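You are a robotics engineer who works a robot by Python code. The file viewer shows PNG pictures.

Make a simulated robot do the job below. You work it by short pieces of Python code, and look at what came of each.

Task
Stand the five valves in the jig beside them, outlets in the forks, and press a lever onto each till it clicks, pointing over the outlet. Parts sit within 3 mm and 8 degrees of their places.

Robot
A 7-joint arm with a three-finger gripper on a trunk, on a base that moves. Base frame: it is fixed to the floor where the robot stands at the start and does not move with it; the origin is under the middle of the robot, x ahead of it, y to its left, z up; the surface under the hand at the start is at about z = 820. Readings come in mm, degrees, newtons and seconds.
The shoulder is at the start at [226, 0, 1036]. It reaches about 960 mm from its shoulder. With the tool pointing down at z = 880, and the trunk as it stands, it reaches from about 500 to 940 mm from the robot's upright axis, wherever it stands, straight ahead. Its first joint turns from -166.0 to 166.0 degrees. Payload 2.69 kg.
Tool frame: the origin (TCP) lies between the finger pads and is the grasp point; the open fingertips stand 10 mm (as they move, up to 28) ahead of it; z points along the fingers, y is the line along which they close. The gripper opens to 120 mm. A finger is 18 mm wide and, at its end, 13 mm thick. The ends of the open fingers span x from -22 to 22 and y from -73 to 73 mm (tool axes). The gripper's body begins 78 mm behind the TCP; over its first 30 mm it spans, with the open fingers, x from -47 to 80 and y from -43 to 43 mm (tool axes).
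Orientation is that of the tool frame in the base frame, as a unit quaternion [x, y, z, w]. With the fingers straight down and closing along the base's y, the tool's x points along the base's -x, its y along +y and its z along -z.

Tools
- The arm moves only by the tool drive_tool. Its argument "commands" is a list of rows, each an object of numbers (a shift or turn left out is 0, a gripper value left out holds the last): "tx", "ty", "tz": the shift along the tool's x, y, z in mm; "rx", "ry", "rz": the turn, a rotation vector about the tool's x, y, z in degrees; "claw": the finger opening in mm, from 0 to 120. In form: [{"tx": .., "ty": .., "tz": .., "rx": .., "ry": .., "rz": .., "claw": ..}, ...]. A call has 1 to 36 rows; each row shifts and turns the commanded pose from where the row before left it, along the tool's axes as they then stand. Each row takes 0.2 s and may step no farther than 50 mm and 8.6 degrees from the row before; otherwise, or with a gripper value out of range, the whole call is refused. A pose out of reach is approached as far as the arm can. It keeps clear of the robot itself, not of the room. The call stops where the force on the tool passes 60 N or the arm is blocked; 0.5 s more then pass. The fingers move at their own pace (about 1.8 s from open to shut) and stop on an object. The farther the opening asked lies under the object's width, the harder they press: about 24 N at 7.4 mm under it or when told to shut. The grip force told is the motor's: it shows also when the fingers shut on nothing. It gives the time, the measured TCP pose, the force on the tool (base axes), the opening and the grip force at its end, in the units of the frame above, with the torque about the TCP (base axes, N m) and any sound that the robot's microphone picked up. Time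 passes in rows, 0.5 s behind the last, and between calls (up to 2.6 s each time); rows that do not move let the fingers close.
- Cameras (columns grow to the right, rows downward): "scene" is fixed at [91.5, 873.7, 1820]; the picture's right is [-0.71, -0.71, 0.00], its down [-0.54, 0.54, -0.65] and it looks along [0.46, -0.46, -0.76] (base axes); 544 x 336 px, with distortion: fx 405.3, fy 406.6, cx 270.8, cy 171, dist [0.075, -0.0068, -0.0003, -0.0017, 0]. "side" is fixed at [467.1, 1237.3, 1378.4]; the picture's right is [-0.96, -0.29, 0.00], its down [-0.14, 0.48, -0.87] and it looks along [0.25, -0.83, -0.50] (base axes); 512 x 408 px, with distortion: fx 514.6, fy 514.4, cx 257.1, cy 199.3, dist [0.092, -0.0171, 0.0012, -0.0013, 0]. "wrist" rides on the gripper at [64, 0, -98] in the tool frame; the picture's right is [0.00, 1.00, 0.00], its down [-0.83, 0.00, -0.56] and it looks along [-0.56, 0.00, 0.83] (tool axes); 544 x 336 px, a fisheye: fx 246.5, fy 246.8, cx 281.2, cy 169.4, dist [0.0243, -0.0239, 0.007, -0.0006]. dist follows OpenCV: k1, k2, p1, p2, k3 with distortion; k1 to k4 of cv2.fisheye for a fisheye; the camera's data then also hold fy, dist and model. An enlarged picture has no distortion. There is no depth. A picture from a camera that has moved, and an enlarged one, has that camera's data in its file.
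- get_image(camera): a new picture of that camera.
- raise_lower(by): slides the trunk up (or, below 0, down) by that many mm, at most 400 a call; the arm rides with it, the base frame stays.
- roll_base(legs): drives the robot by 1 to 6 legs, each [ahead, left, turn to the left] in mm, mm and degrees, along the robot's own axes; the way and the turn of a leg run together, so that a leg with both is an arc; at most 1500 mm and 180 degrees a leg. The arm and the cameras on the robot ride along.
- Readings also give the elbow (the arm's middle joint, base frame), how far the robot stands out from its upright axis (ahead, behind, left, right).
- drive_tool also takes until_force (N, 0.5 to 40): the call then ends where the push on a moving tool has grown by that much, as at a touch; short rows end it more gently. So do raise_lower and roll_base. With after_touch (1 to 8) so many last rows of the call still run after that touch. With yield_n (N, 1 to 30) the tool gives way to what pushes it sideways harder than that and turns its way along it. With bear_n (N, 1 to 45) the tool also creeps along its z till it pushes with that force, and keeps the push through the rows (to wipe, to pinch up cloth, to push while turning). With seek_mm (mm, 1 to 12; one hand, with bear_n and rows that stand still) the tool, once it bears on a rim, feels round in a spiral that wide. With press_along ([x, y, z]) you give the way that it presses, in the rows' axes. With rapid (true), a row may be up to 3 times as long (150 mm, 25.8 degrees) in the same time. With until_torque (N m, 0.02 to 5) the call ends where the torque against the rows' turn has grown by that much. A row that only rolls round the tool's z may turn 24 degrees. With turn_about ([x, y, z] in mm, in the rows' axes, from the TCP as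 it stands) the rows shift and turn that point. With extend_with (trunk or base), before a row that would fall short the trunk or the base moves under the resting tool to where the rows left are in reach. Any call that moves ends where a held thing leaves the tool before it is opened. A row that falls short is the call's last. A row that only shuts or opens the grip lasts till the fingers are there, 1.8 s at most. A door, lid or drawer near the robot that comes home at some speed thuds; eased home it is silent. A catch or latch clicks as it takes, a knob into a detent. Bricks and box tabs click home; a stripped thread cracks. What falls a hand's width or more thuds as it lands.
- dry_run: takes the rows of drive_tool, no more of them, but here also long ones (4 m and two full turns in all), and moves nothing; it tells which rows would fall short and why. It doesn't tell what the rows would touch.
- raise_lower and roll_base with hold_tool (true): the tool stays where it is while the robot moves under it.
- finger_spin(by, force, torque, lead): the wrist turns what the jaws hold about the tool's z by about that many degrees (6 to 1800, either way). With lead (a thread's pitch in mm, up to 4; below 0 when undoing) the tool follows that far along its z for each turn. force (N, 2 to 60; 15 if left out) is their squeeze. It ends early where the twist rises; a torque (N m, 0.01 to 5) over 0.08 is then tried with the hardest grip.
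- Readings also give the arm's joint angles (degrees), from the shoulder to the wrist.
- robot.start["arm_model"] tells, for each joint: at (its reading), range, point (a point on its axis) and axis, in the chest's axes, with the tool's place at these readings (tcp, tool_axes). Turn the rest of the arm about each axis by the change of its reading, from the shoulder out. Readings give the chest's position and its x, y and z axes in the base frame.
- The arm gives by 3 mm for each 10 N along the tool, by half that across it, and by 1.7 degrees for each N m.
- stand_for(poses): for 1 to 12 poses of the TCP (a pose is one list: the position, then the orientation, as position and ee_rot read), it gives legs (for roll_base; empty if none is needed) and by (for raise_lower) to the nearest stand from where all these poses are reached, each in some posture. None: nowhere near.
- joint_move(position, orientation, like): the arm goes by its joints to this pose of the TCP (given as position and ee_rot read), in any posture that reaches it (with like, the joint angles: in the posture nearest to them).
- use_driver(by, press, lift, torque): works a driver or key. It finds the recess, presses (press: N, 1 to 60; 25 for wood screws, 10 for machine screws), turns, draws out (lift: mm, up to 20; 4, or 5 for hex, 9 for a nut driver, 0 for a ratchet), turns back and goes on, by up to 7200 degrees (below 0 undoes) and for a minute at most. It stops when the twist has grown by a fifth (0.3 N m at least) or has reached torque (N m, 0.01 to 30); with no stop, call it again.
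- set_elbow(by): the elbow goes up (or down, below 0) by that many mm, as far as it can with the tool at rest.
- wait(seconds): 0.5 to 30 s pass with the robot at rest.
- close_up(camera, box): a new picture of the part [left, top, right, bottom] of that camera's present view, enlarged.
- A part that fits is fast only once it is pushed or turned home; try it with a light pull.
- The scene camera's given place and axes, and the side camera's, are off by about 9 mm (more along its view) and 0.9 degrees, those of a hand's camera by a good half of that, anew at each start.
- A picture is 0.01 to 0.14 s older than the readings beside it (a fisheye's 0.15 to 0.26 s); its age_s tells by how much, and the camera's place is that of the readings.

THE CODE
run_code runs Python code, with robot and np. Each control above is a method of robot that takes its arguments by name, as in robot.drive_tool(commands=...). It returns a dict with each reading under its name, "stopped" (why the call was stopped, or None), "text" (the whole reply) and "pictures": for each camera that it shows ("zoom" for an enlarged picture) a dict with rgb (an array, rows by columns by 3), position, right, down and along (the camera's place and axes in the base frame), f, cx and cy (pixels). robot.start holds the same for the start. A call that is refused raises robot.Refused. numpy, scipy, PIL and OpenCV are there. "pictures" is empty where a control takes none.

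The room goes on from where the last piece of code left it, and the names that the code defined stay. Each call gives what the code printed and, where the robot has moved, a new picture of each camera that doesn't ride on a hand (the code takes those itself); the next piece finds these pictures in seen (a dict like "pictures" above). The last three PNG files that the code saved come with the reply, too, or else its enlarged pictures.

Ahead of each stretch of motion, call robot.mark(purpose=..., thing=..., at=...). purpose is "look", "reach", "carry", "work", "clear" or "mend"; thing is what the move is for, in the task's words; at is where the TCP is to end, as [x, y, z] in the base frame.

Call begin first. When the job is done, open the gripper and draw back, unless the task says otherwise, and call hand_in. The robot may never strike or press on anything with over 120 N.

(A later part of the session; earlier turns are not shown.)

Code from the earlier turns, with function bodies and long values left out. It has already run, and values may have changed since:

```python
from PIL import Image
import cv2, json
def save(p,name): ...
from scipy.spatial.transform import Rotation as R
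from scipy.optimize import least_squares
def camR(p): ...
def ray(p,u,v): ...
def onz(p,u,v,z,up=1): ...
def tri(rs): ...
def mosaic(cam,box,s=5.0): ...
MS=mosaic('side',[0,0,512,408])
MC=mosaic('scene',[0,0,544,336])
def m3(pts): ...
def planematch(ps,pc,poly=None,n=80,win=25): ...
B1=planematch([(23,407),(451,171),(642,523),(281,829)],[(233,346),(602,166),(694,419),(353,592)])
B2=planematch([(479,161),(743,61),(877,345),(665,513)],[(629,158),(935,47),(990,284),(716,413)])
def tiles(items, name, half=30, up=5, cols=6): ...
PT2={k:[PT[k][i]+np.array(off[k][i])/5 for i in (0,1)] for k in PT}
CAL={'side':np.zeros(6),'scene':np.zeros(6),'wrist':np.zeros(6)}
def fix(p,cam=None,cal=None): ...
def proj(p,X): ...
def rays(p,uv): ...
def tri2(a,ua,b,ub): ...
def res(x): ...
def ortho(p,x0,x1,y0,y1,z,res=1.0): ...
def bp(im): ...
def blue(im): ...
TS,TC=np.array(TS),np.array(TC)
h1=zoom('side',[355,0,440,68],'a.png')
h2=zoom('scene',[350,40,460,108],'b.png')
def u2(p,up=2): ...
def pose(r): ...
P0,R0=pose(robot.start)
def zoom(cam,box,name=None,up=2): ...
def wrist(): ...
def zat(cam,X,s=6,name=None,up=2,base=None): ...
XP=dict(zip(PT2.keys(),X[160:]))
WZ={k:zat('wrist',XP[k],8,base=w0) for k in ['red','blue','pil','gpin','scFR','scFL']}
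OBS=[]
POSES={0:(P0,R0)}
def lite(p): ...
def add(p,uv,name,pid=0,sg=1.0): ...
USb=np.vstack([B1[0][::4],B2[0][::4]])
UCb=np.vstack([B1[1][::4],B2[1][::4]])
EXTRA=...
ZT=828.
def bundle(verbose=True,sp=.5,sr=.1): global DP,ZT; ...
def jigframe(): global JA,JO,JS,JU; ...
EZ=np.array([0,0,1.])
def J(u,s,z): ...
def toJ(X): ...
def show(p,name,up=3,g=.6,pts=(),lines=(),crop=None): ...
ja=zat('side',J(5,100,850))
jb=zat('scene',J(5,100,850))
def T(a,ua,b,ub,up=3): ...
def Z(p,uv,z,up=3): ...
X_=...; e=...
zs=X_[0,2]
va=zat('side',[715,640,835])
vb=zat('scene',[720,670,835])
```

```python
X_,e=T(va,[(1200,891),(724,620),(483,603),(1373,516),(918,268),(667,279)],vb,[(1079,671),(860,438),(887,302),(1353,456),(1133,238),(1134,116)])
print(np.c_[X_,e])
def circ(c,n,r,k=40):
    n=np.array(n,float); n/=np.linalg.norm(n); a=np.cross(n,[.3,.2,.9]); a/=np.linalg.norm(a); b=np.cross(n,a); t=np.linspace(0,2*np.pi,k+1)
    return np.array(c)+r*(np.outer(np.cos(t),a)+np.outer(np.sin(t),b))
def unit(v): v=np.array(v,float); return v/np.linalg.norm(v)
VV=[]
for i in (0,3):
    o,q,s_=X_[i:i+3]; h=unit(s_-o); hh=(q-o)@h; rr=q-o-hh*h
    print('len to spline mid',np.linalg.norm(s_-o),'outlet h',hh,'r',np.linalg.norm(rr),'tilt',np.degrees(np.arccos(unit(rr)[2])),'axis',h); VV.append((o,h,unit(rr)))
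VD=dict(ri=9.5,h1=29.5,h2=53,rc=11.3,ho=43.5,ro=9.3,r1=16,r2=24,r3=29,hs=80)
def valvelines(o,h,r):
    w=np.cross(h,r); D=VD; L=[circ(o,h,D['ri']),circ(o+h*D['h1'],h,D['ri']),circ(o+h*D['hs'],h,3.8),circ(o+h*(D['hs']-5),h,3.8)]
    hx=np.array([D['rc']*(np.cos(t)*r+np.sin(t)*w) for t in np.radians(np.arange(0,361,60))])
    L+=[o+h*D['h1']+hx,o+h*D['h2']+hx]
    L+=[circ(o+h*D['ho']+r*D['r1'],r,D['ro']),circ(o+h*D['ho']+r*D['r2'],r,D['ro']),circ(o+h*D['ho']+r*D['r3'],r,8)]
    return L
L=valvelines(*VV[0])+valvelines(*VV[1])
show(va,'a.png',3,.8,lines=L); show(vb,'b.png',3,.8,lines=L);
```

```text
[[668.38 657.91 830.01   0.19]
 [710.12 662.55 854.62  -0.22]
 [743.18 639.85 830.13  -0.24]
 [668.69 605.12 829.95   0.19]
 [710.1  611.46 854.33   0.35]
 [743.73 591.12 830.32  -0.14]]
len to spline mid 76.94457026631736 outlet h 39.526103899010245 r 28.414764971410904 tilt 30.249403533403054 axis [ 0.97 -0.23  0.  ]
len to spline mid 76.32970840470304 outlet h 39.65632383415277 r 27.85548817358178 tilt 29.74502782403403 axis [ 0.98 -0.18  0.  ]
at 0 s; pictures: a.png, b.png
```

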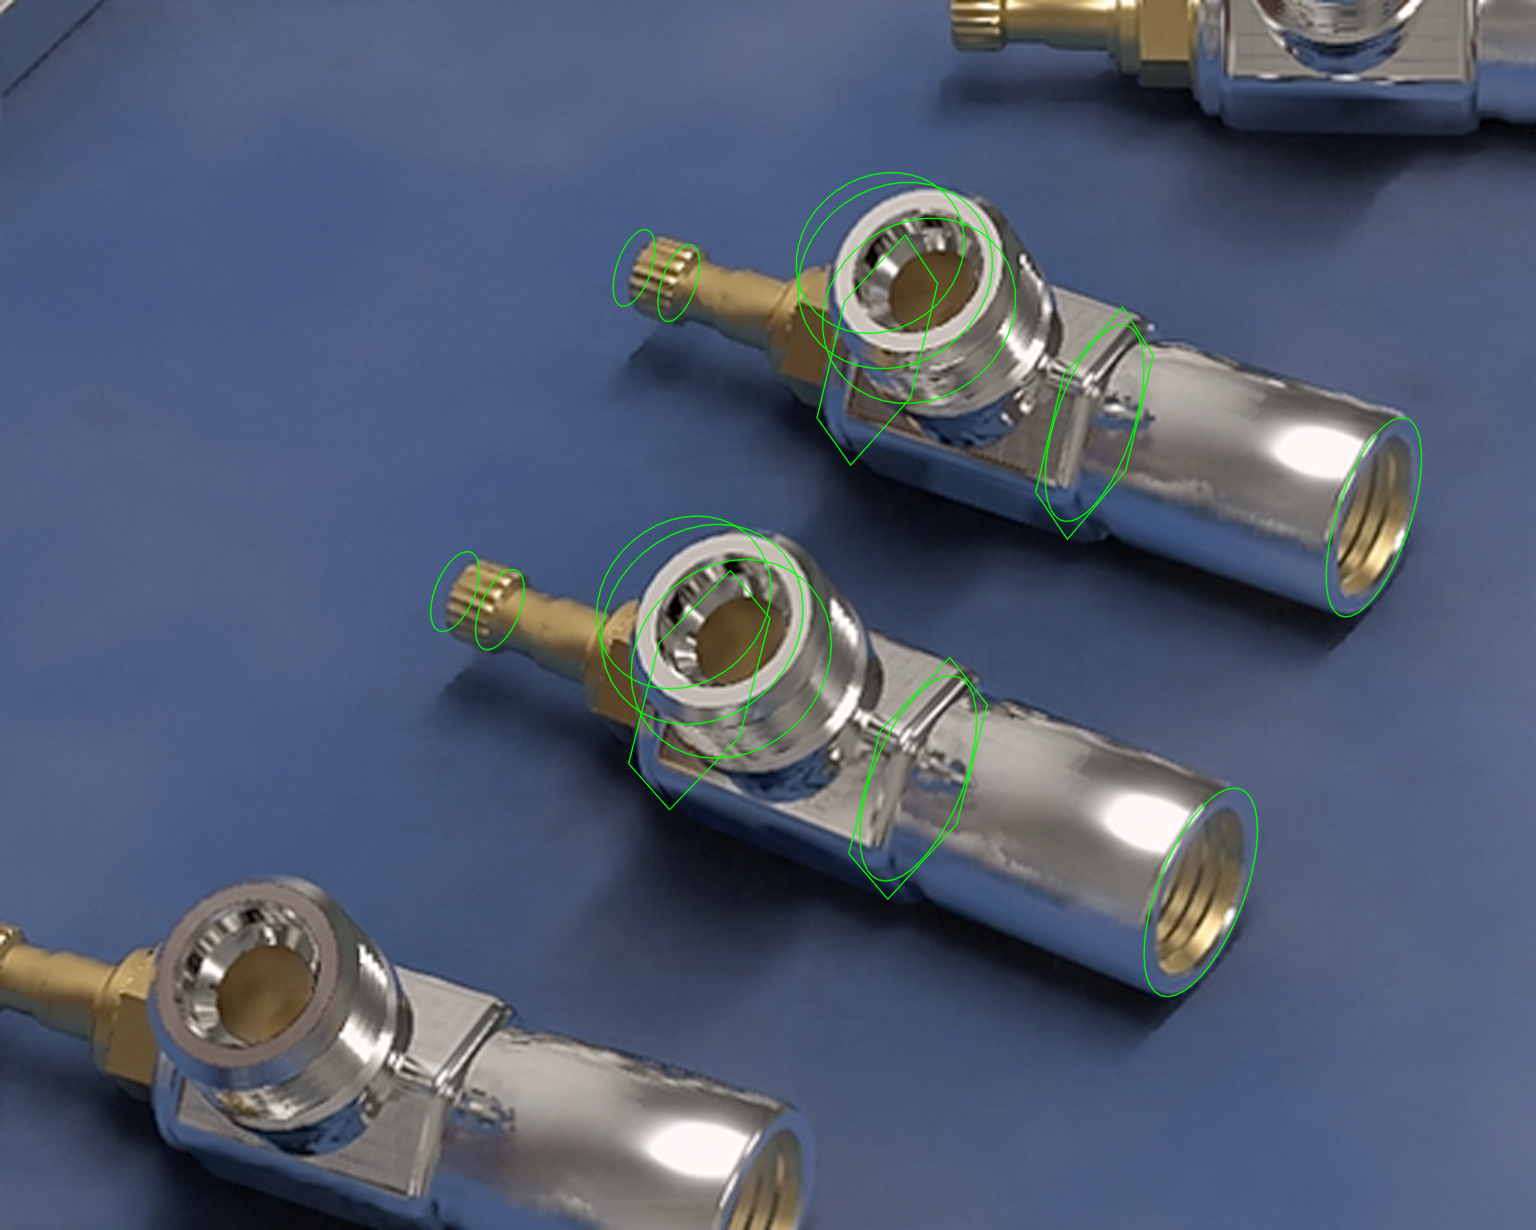

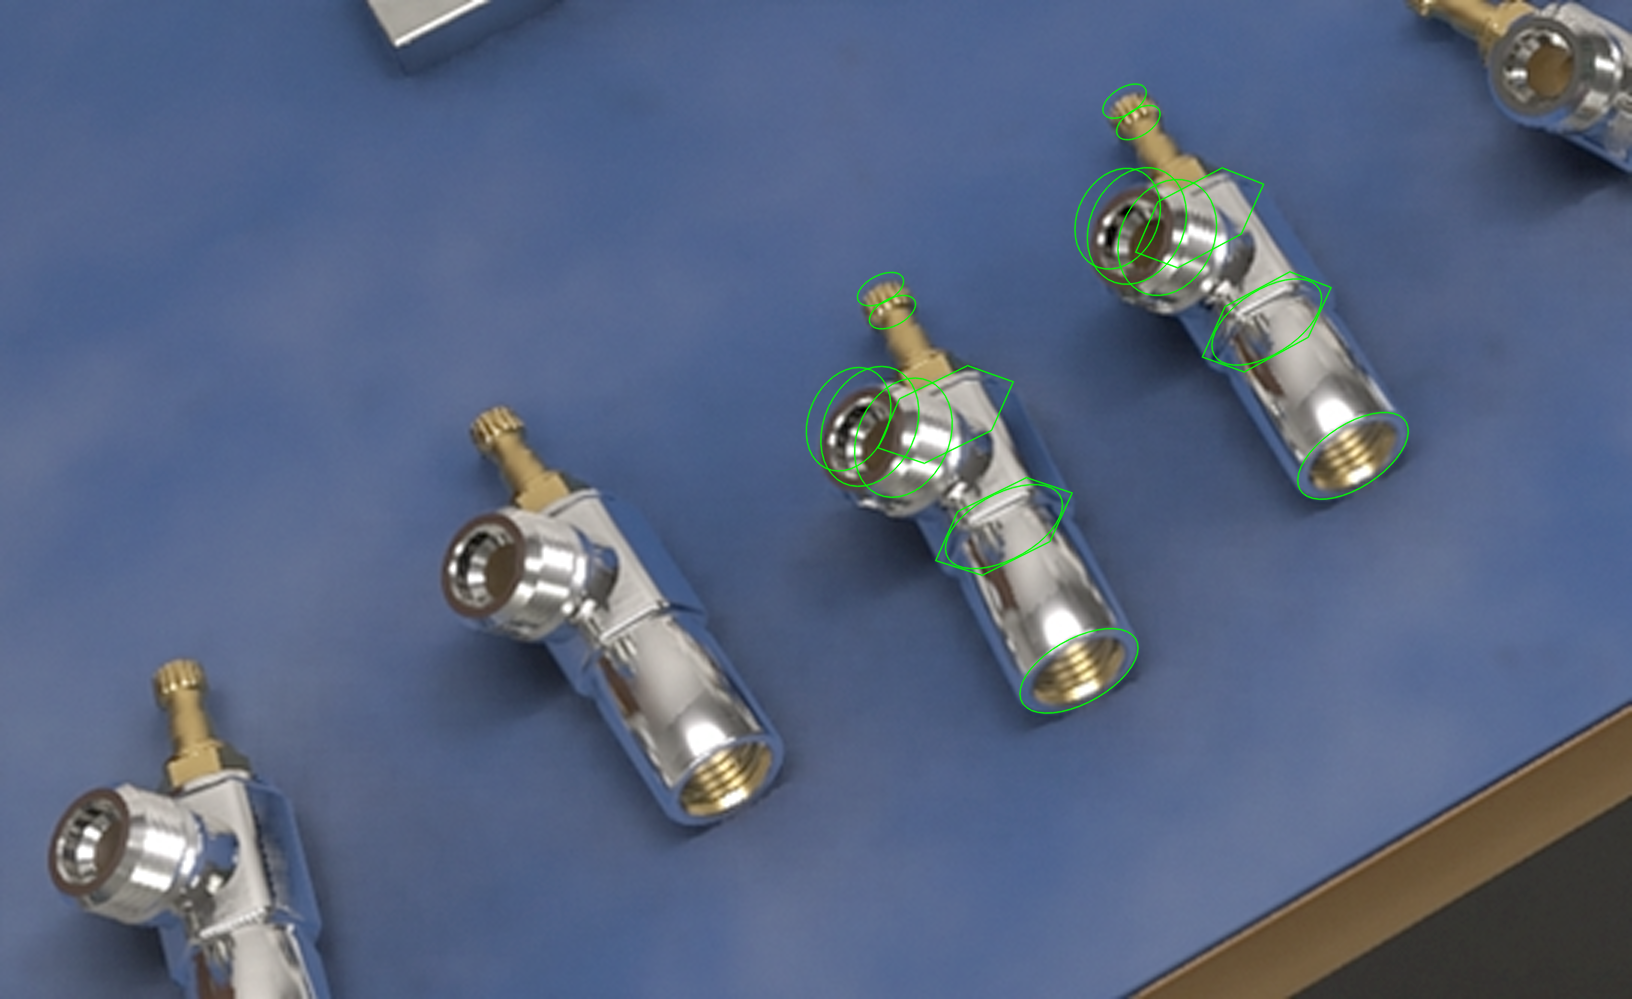

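```python
VD.update(ri=9.3,h1=27.3,h2=52,rc=11.3,ho=39.6,ro=9.2,r1=16.5,r2=23.5,r3=28.1,hs=78.5)
L=valvelines(*VV[0])+valvelines(*VV[1])
va1=zat('side',[692,532,838],9); vb1=zat('scene',[692,532,838],12); show(va1,'a.png',3,.7); show(vb1,'b.png',3,.7)
vb2=zat('scene',[705,625,838],12); show(vb2,'c.png',3,.8,lines=valvelines(*VV[0]));
```

```text
at 0 s; pictures: a.png, b.png, c.png
```

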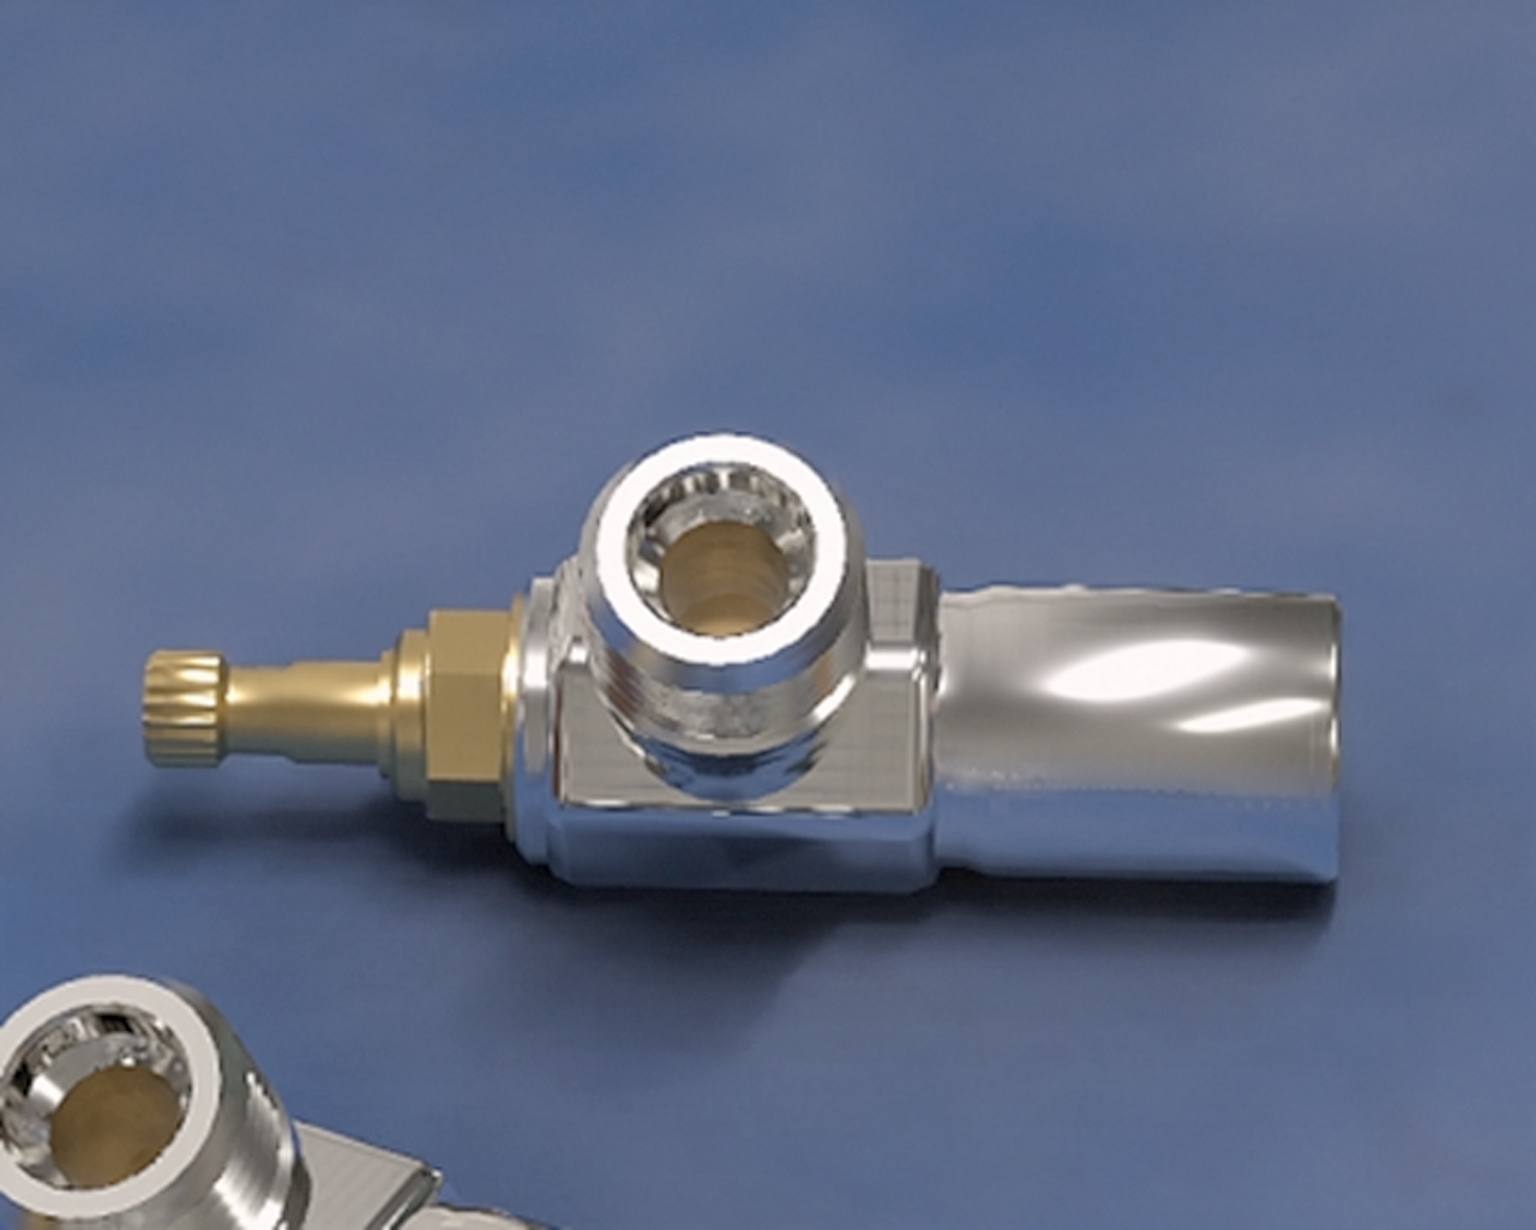

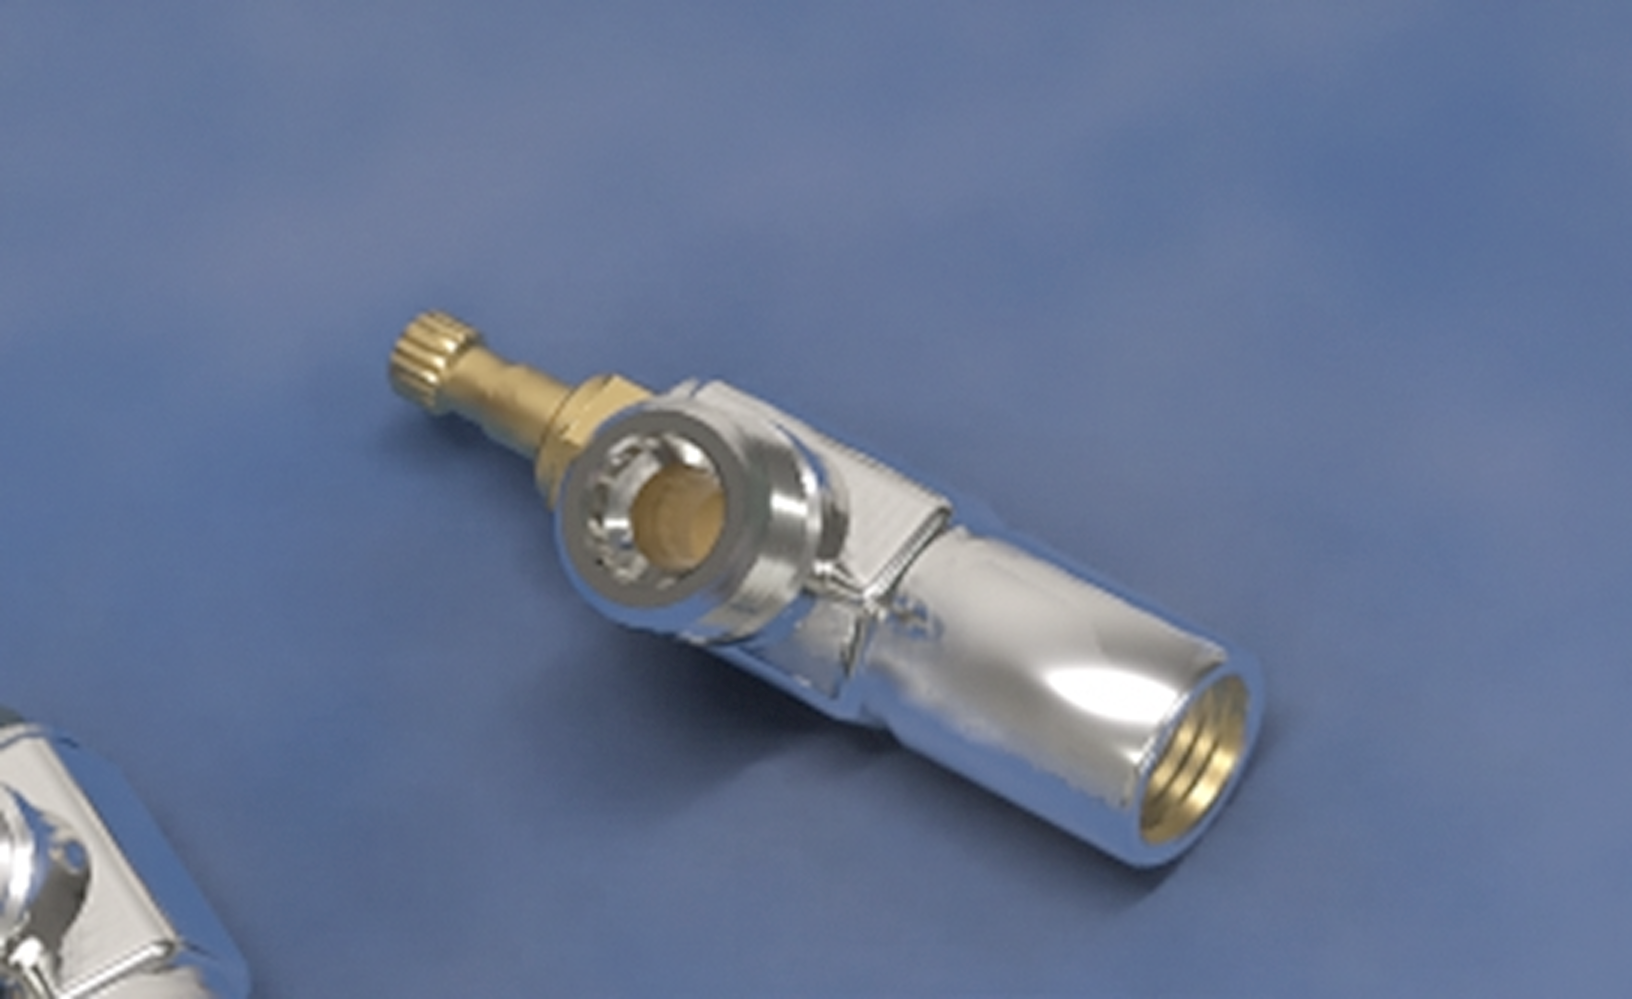

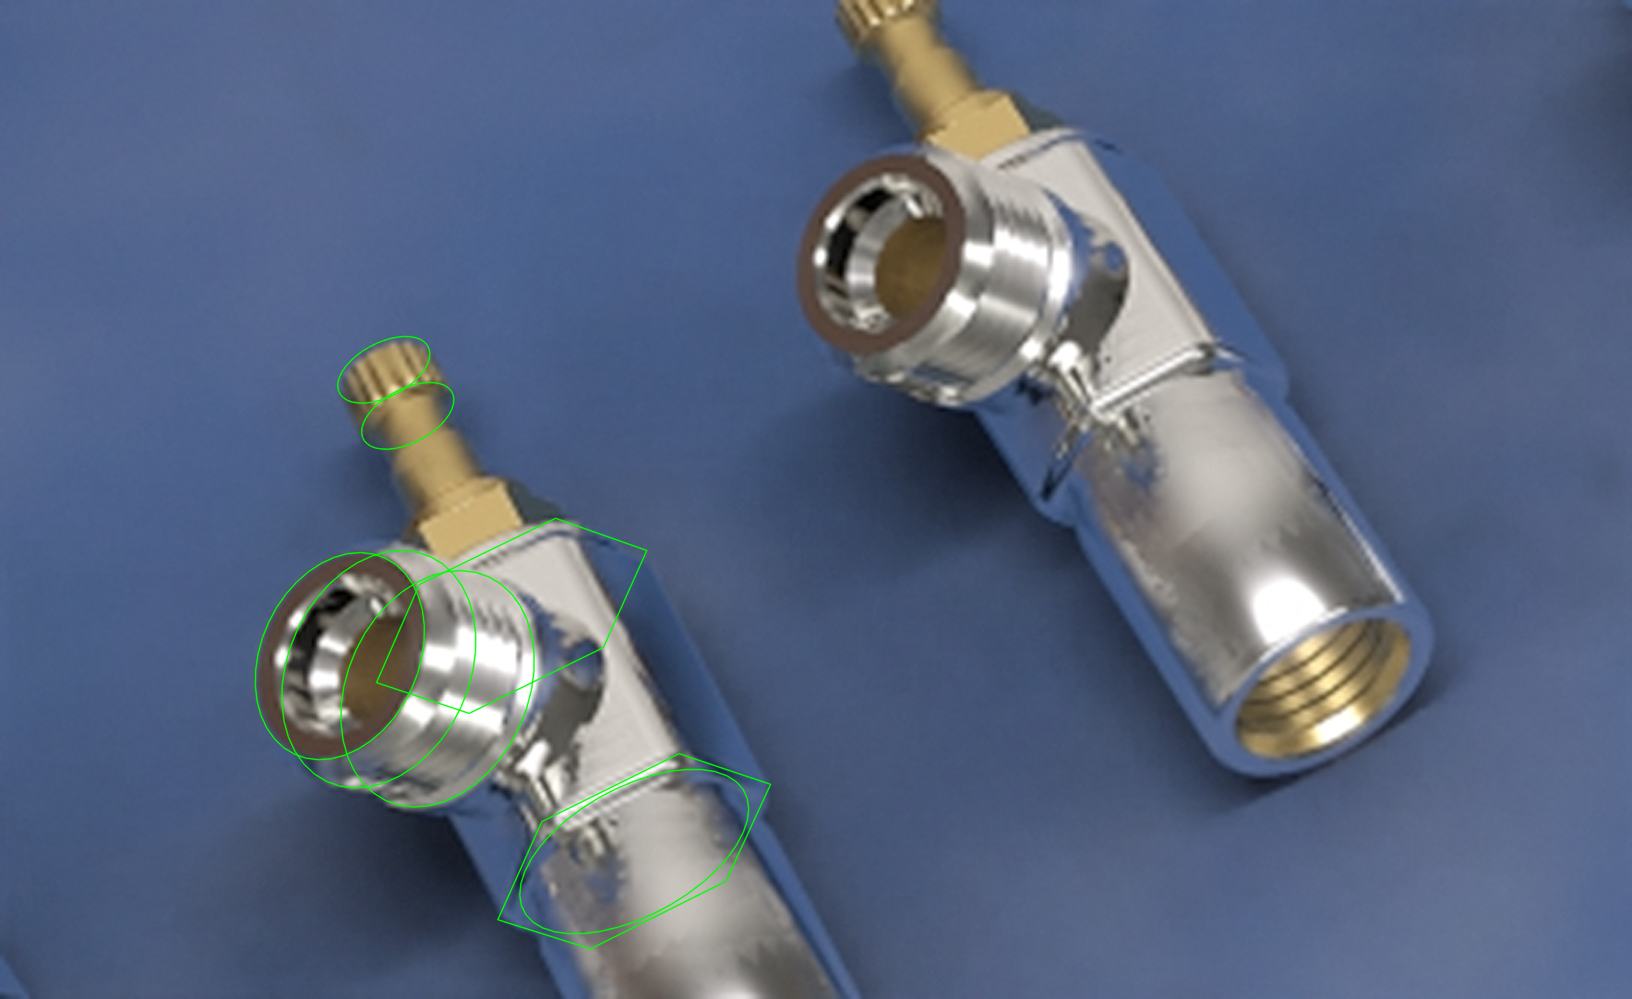

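```python
AM=robot.start['arm_model']; Q0=np.array(AM['at']); QR=np.array(AM['range'])
def fk(q):
    Rm=np.eye(3); t=np.zeros(3); pts=[]
    for i in range(7):
        p=np.array(AM['point'][i]); pts.append(Rm@p+t)
        Ri=R.from_rotvec(unit(AM['axis'][i])*np.radians(q[i]-Q0[i])).as_matrix()
        t=t+Rm@(p-Ri@p); Rm=Rm@Ri
    return Rm@np.array(AM['tcp'])+t,Rm@np.array(AM['tool_axes']).T,np.array(pts)
def Rz(a): return R.from_euler('z',a,degrees=True).as_matrix()
def ik(P,Rt,base,q0,ez=125):
    Rb=Rz(base[2]); c=np.array([base[0],base[1],0])+Rb@[126,0,1036.5]
    Pl,Rl=Rb.T@(P-c),Rb.T@Rt
    def f(q):
        p,r,pts=fk(q); return np.r_[p-Pl,300*R.from_matrix(r@Rl.T).as_rotvec(),.02*(q-q0),.01*(pts[3,2]-ez)]
    s=least_squares(f,np.clip(q0,QR[:,0]+.1,QR[:,1]-.1),bounds=QR.T); return s.x,np.linalg.norm(s.fun[:6]),c+Rb@fk(s.x)[2][3]
LEAN=12.5; TIP=27.5
def grasp_in_valve(lean=None,h0=46.7,clear=1.0,tip=None):
    # valve frame: x = h (toward stem), z = up as it lies, y = z cross x; origin at inlet end on the axis
    a=np.radians(LEAN if lean is None else lean); tip=TIP if tip is None else tip
    x=np.array([np.cos(a),0,-np.sin(a)]); z=np.array([-np.sin(a),0,-np.cos(a)]); y=np.cross(z,x)
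    rt=-10+clear+22*np.sin(a)
    e=np.array([0,0,rt])-9*x; e=e+z*(e[2]/-z[2])
    tipc=np.array([h0-e[0],0,rt]); return tipc-tip*z,np.c_[x,y,z]
def lying(o,yaw): return np.array(o,float),Rz(yaw)
def standing(k,dz=0):
    up=Rz(30)@-JU
    return J(9.2,62*k,ZT+10+dz),np.c_[EZ,np.cross(up,EZ),up]
def comp(a,b): return a[0]+a[1]@b[0],a[1]@b[1]
def inv(a): return -a[1].T@a[0],a[1].T
G=grasp_in_valve(); print(G, standing(0)[1]@[0,.5,.866],-JU)
from scipy.spatial.transform import Slerp
def interp(a,b,t): return a[0]+(b[0]-a[0])*t,(R.from_matrix(a[1])*R.from_rotvec(t*R.from_matrix(a[1].T@b[1]).as_rotvec())).as_matrix()
Vr=[lying([655,524,830],14),lying([668.7,605.1,830],-10.5),lying([668.4,657.9,830],-13.6),lying([691,704,830],-7),lying([691,779,830],-20)]
for ub,sb in [(-760,-120),(-800,-60),(-760,0)]:
    b=list(J(ub,sb,0)[:2])+[JA]; q=np.array([87,107,-54,122,-54,108,47.]); print('base',b)
    for i in (0,4):
        A_=comp(Vr[i],G); B_=comp(standing(i-2),G)
        for t in (0,.25,.5,.75,1):
            q,e,el=ik(*interp(A_,B_,t),b,q)
            if t in (0,.5,1): print(i,t,q.round(0),round(e,1),toJ(el).round(0))
vs=zat('side',[725,745,838],6); vc=zat('scene',[725,745,838],8); show(vs,'a.png',3,.8); show(vc,'b.png',3,.8);
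lc=zat('scene',[720,350,838],12); ls=zat('side',[720,350,838],12)
Image.fromarray(np.hstack([show(ls,None,2,.7)[:666,100:900],show(lc,None,2,.7)[:666,150:950]])).save('c.png')
```

```text
(array([60.93,  0.  , 22.61]), array([[ 0.98,  0.  , -0.22],
       [ 0.  , -1.  ,  0.  ],
       [-0.22, -0.  , -0.98]])) [-0.98  0.18  0.  ] [-0.98  0.18 -0.  ]
base [np.float64(80.25880686900578), np.float64(512.8284027633181), np.float64(-10.38335575547686)]
0 0 [ 35. 106. -94. 110. -67.  89.  48.] 0.0 [-230. -291. 1133.]
0 0.5 [  67.  109.  -92.  133. -101.   51.   49.] 0.0 [-369. -421. 1151.]
0 1 [  89.   82. -103.  131. -164.   16.   62.] 0.1 [-491. -475.  980.]
4 0 [  5. 104. -97.  89. -64.  83.  90.] 0.0 [-181. -117. 1117.]
4 0.5 [  23.  112.  -98.  121. -109.   65.   98.] 0.0 [-211. -222. 1164.]
4 1 [ -36.    9.   20.  131. -164.   64.  -13.] 12.6 [-455.  -77.  686.]
base [np.float64(51.727856879019), np.float64(579.0551714650212), np.float64(-10.38335575547686)]
0 0 [ 41. 106. -95. 106. -68.  91.  38.] 0.0 [-288. -261. 1130.]
0 0.5 [ 71. 109. -94. 125. -93.  47.  33.] 0.0 [-432. -373. 1150.]
0 1 [  88.   86. -103.  120. -143.    5.   43.] 0.0 [-525. -417. 1003.]
4 0 [  12.  107. -101.   89.  -60.   82.   82.] 0.0 [-228. -100. 1134.]
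4 0.5 [  33.  111.  -98.  120. -108.   60.   89.] 0.0 [-272. -214. 1163.]
4 1 [  59.   50.  -87.  128. -164.   48.   38.] 0.3 [-400. -277.  805.]
base [np.float64(101.88681645367308), np.float64(630.8632671102794), np.float64(-10.38335575547686)]
0 0 [ 53. 106. -93. 116. -69.  90.  36.] 0.0 [-297. -255. 1135.]
0 0.5 [ 84. 108. -93. 130. -89.  45.  22.] 0.0 [-465. -337. 1147.]
0 1 [  99.   82. -100.  120.  -59.   10.  -44.] 0.1 [-553. -357.  980.]
4 0 [  21.  119. -108.  104.  -51.   70.   78.] 0.0 [-224.  -83. 1203.]
4 0.5 [  45.  111.  -94.  131. -110.   60.   90.] 0.0 [-272. -214. 1165.]
4 1 [  73.   62.  -97.  135. -164.   41.   48.] 0.2 [-411. -292.  862.]
at 0 s; pictures: a.png, b.png, c.png
```

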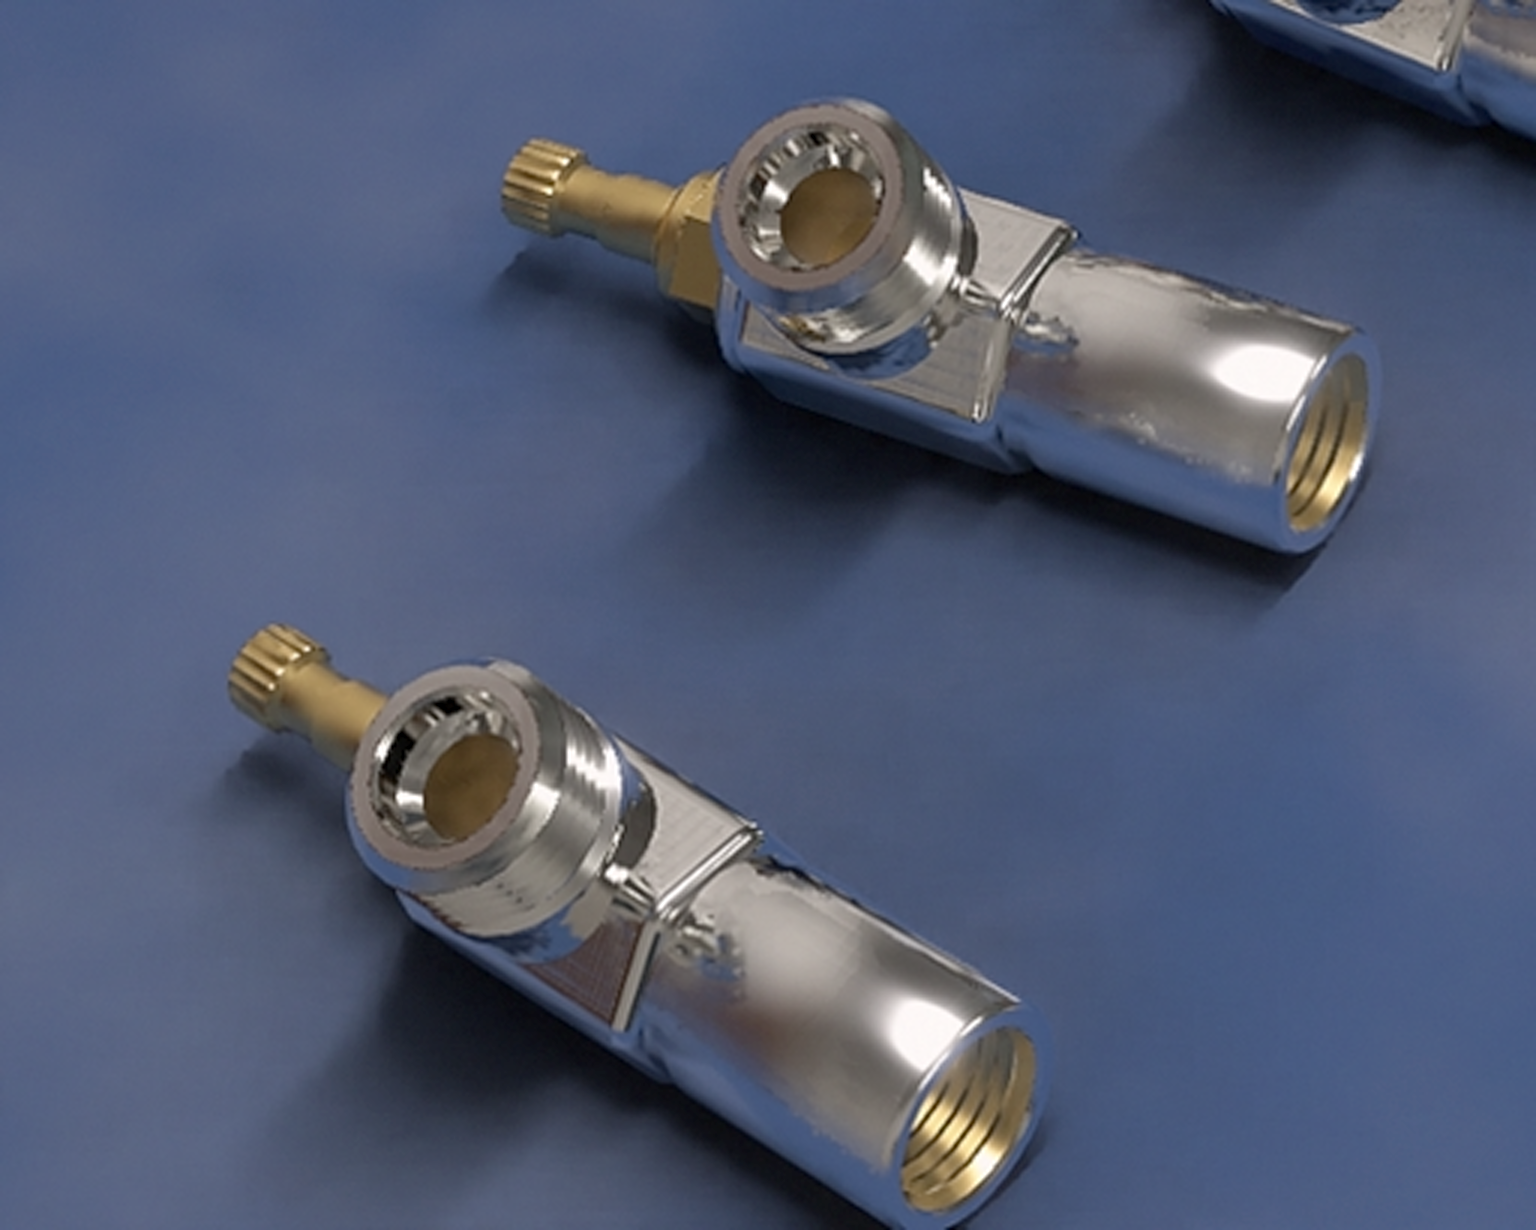

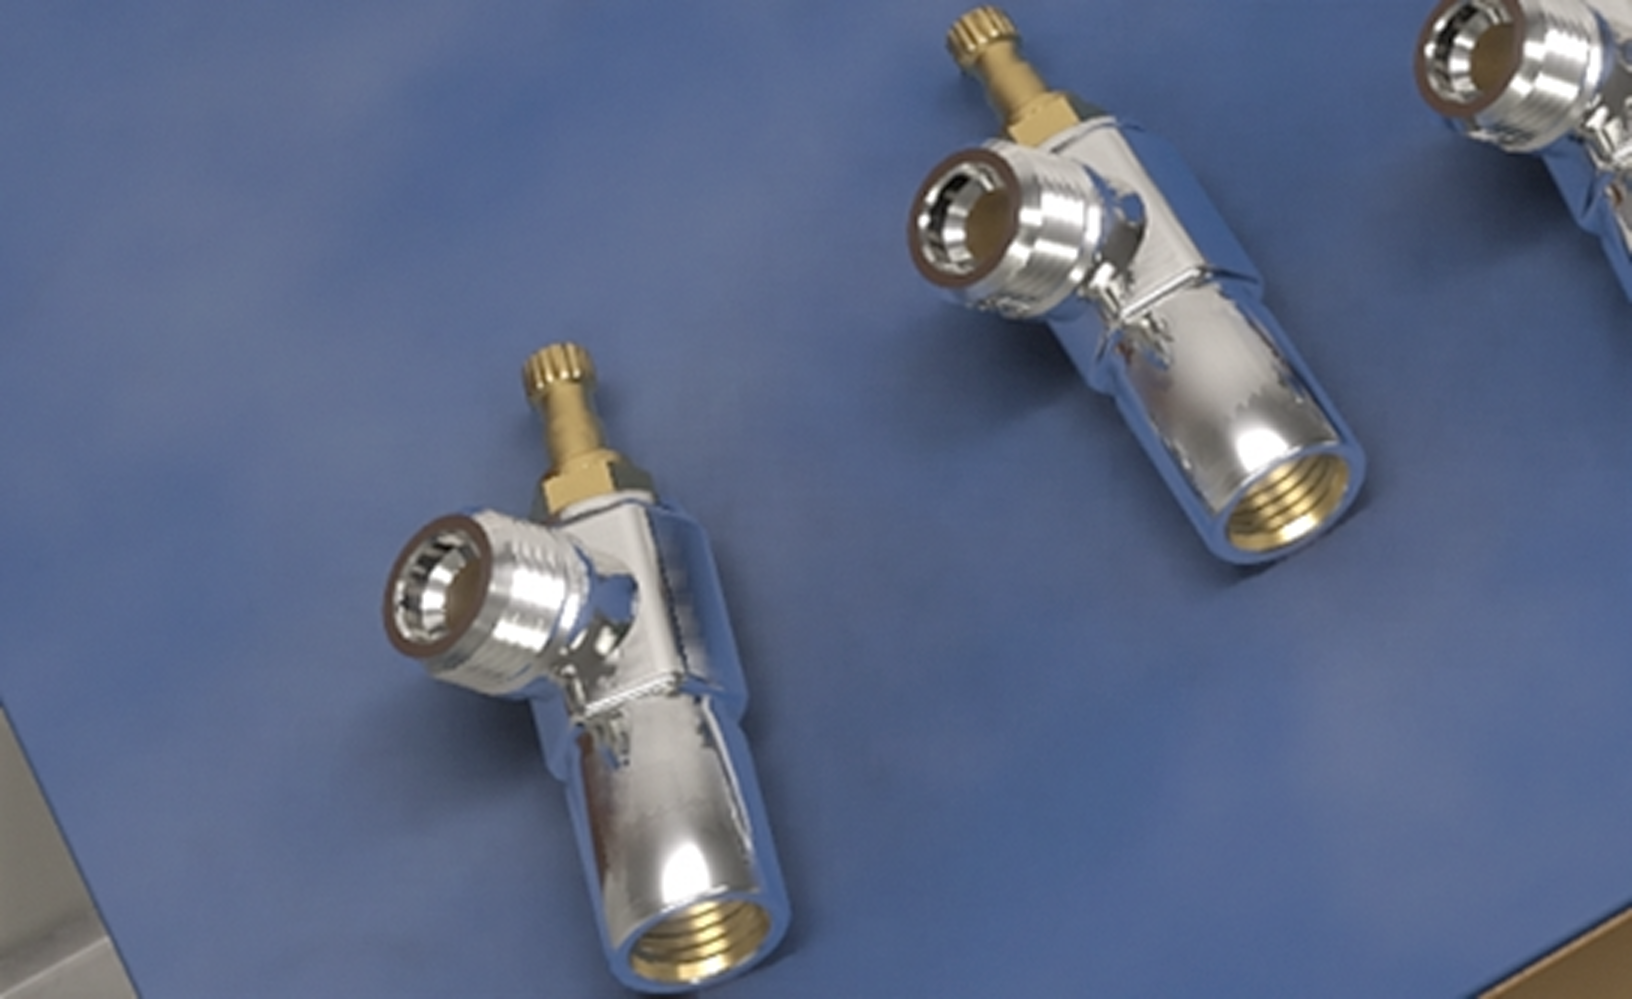

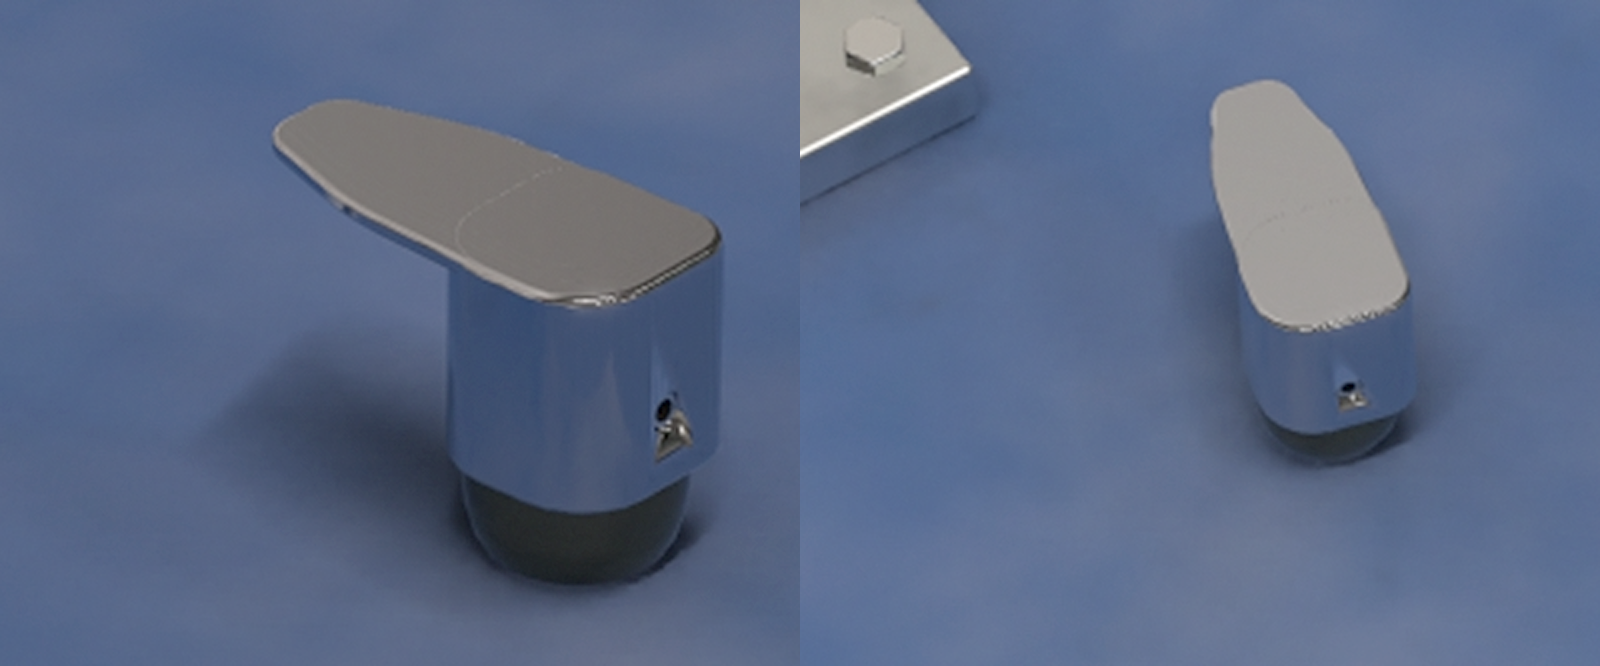

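```python
o,d=ray(fix(MC),*m3((1522,172))); print('head tip',o+d*(0-o[1])/d[1])
for ub,sb,hd in [(-880,0,0),(-850,50,0),(-880,80,0),(-900,-40,0)]:
    b=list(J(ub,sb,0)[:2])+[JA+hd]; q=np.array([87,107,-54,122,-54,108,47.]); print('base',ub,sb)
    for i in (0,2,4):
        A_=comp(Vr[i],G); B_=comp(standing(i-2),G)
        for t in np.linspace(0,1,9):
            q,e,el=ik(*interp(A_,B_,t),b,q)
            if t in (0,1): print(i,t,q.round(0),round(e,1),toJ(el).round(0))
def row(a,b):
    t=a[1].T@(b[0]-a[0]); r=np.degrees(R.from_matrix(a[1].T@b[1]).as_rotvec())
    return dict(zip(['tx','ty','tz','rx','ry','rz'],[float(v) for v in np.r_[t,r]]))
Bs=(J(-880,0,0),Rz(JA))
rel=lambda P:comp(inv(Bs),P)
seq=[(P0,R0),(P0+[100,0,0],R0@Rz(90)),rel(comp(Vr[0],G)),rel(comp(standing(-2),G)),rel(comp(Vr[4],G)),rel(comp(standing(2),G))]
r=robot.dry_run(commands=[row(a,b) for a,b in zip(seq,seq[1:])]); print(r)
```

```text
head tip [ 244.98    0.   1344.81]
base -880 0
0 0.0 [ 40. 104. -98.  89. -71.  94.  23.] 0.0 [-364. -198. 1121.]
0 1.0 [ 80.  84. -98. 100. -39.  10. -60.] 0.0 [-555. -345.  991.]
2 0.0 [  25.  120. -118.   86.  -46.   76.   47.] 0.0 [-350. -106. 1201.]
2 1.0 [  71.   85. -101.  110. -164.   11.   67.] 0.0 [-505. -327.  999.]
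4 0.0 [ 16. 102. -98.  78. -65.  89.  69.] 0.0 [-305.  -62. 1106.]
4 1.0 [  59.   74.  -94.  113. -164.   29.   60.] 0.1 [-445. -277.  935.]
base -850 50
0 0.0 [ 49. 105. -97.  97. -71.  93.  21.] 0.0 [-369. -191. 1126.]
0 1.0 [  86.   86. -100.   99.  -18.   16.  -80.] 0.0 [-561. -305. 1005.]
2 0.0 [  33.  124. -118.   96.  -45.   72.   45.] 0.0 [-350.  -93. 1224.]
2 1.0 [  79.   88. -103.  112. -164.    5.   68.] 0.0 [-521. -296. 1013.]
4 0.0 [ 25. 105. -98.  90. -63.  86.  71.] 0.0 [-293.  -68. 1124.]
4 1.0 [  68.   77.  -97.  119. -164.   24.   62.] 0.1 [-461. -262.  953.]
base -880 80
0 0.0 [ 48. 104. -98.  89. -72.  94.  14.] 0.0 [-395. -158. 1121.]
0 1.0 [  81.   89. -103.   89.   -2.   21.  -93.] 0.0 [-562. -269. 1022.]
2 0.0 [  32.  124. -123.   89.  -43.   73.   38.] 0.0 [-376.  -59. 1222.]
2 1.0 [  76.   91. -105.  104. -129.   -3.   37.] 0.0 [-532. -261. 1034.]
4 0.0 [  26.  109. -104.   85.  -58.   84.   63.] 0.0 [-329.  -38. 1143.]
4 1.0 [  67.   82.  -99.  112. -164.   17.   66.] 0.1 [-484. -234.  980.]
base -900 -40
0 0.0 [ 33. 104. -99.  83. -70.  95.  23.] 0.0 [-361. -202. 1116.]
0 1.0 [  65.  109. -123.  100.  -89.  -23.   14.] 0.0 [-500. -340. 1138.]
2 0.0 [  18.  116. -118.   79.  -47.   79.   49.] 0.0 [-351. -115. 1180.]
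2 1.0 [  65.   83.  -99.  108. -164.   15.   67.] 0.1 [-491. -348.  988.]
4 0.0 [  8.  99. -97.  67. -67.  92.  68.] 0.0 [-317.  -54. 1091.]
4 1.0 [  52.   71.  -91.  109. -164.   32.   57.] 0.1 [-435. -284.  919.]
{'stopped': None, 'text': 'every row is in reach', 'every row is in reach': '', 'pictures': {}}
at 0 s; pictures: scene, side
```

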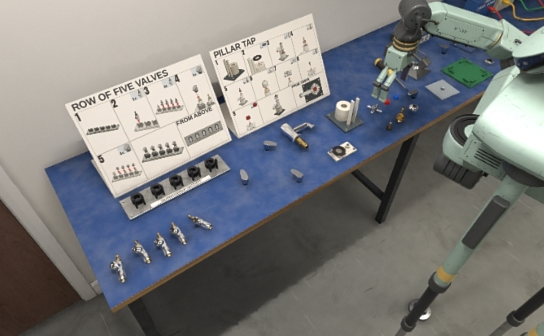

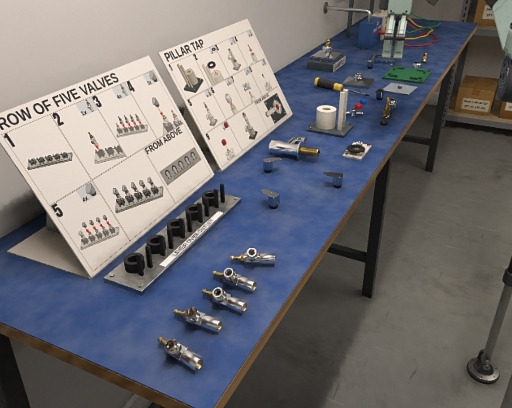

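```python
VOBS={0:[(va1,[(1338,738),(721,549),(184,709)]),(vb1,[(1195,758),(652,509),(437,362)])],
1:[(va,[(1373,516),(918,268),(667,279)]),(vb,[(1353,456),(1133,238),(1134,116)])],
2:[(va,[(1200,891),(724,620),(485,604)]),(vb,[(1079,671),(860,438),(887,303)])],
3:[(vs,[(1326,441),(809,196),(543,187)]),(vc,[(1287,497),(965,218),(984,43)])],
4:[(vs,[(960,1119),(448,767),(279,678)]),(vc,[(699,938),(437,587),(560,374)])]}
VP=np.array([[0,0,0],[39.6,28.1*.5,28.1*.866],[76,0,0]])
def fitlying(i):
    def f(x):
        o,Rv=lying(x[:3],x[3]); return np.concatenate([(proj(fix(p),o+VP@Rv.T)-u2(uv,3)).ravel()*3000/p['f'] for p,uv in VOBS[i]])
    s=least_squares(f,np.r_[Vr[i][0],0]); return lying(s.x[:3],s.x[3]),s.x,np.abs(s.fun).max()
for i in range(5): print(fitlying(i)[1:])
from math import comb
def ss(t,a=0,b=1): t=np.clip((t-a)/(b-a),0,1); return t*t*(3-2*t)
def curve(A,B,via=(),rw=(0,1),rv=None,v=40,w=7.5,pivot=(0,0,0),ease=(1,1),nmin=2):
    pv=np.array(pivot,float); C=np.array([A[0]+A[1]@pv,*via,B[0]+B[1]@pv],float); n=len(C)-1
    rv=R.from_matrix(B[1]@A[1].T).as_rotvec() if rv is None else rv
    rot=rv if callable(rv) else (lambda q:R.from_rotvec(q*rv).as_matrix()@A[1])
    def at(t):
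        Rt=rot(float(ss(t,*rw)) if rw!=(0,1) else t); return sum(comb(n,k)*t**k*(1-t)**(n-k)*C[k] for k in range(n+1))-Rt@pv,Rt
    ts=np.linspace(0,1,201); Ps=[at(t) for t in ts]
    c=np.r_[0,np.cumsum([max(np.linalg.norm(b[0]-a[0])/v,np.degrees(R.from_matrix(a[1].T@b[1]).magnitude())/w,1e-9) for a,b in zip(Ps,Ps[1:])])]
    N=nmin
    while True:
        k=np.arange(N); sp=np.minimum(1,np.minimum((k+.7)/2.2 if ease[0] else 1+0*k,(N-k-.4)/2.6 if ease[1] else 1+0*k))
        if sp.sum()>=c[-1]: break
        N+=1
    return [at(t) for t in np.interp(np.cumsum(sp)/sp.sum()*c[-1],c,ts)]
LAST=robot.start
def brief(r):
    global LAST; LAST=r; P,Rt=pose(r)
    print('t',r['time_s'],'pos',r['position'],'J',toJ(P).round(1),'F',r['ft_force'],'T',r['ft_torque'],'gap',r['finger_gap'],r['grip_force'],'q',r['joint angles'],'elb',r['elbow'],'STOP',r['stopped'],{k:v for k,v in r.items() if k not in robot.start})
def rowsof(A,Ps,claw=None):
    rs=[row(a,b) for a,b in zip([A]+Ps,Ps)]
    if claw is not None:
        for k,c in (claw.items() if isinstance(claw,dict) else [(0,claw)]): rs[k]['claw']=float(c)
    return rs
def go(Ps,claw=None,A=None,extra=(),**kw):
    rs=rowsof(A or pose(LAST),Ps,claw)+list(extra); assert len(rs)<=36,len(rs)
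    d=robot.dry_run(commands=rs); assert 'every row is in reach' in d['text'],d['text']
    r=robot.drive_tool(commands=rs,**kw); brief(r); P,Rt=pose(r)
    if Ps: print('  n',len(rs),'err',(P-Ps[-1][0]).round(2),np.degrees(R.from_matrix(Rt@Ps[-1][1].T).as_rotvec()).round(2))
    return r
def walk(u,s,hd=None,**kw):
    x,y,h=LAST['robot x, y, heading']; hd=JA if hd is None else hd; th=np.radians(hd-h)
    v=Rz(-h-(hd-h)/2)@(J(u,s,0)-[x,y,0])/np.sinc(th/2/np.pi)
    r=robot.roll_base(legs=[[float(v[0]),float(v[1]),float(hd-h)]],**kw); brief(r); print(r['robot x, y, heading']); return r
def mark(p,t,at): robot.mark(purpose=p,thing=t,at=[round(float(a),1) for a in at])
GP=comp(fitlying(0)[0],G)
mark('reach','first valve',GP[0])
r=walk(-870,30)
```

```text
(array([655.31, 523.55, 829.84,  14.29]), np.float64(0.7713488335021751))
(array([668.76, 605.05, 830.12, -10.57]), np.float64(0.854459731510549))
(array([668.53, 657.9 , 830.2 , -13.4 ]), np.float64(1.5990493980969074))
(array([691.73, 706.02, 829.84,  -7.16]), np.float64(0.8478966302398417))
(array([692.92, 782.38, 829.65, -20.92]), np.float64(1.9958592259949037))
t 5.6 pos [493.4, 477.6, 1057.5] J [-347.3  -80.2 1057.5] F [-0.1, 0.5, -0.5] T [0.01, 0.0, 0.03] gap 119.9 0.1 q [87.2, 107.1, -54.3, 122.7, -54.7, 108.0, -133.1] elb [205.3, 300.1, 1161.7] STOP None {}
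[-3.1, 679.4, -10.4]
at 6 s; pictures: scene, side
```

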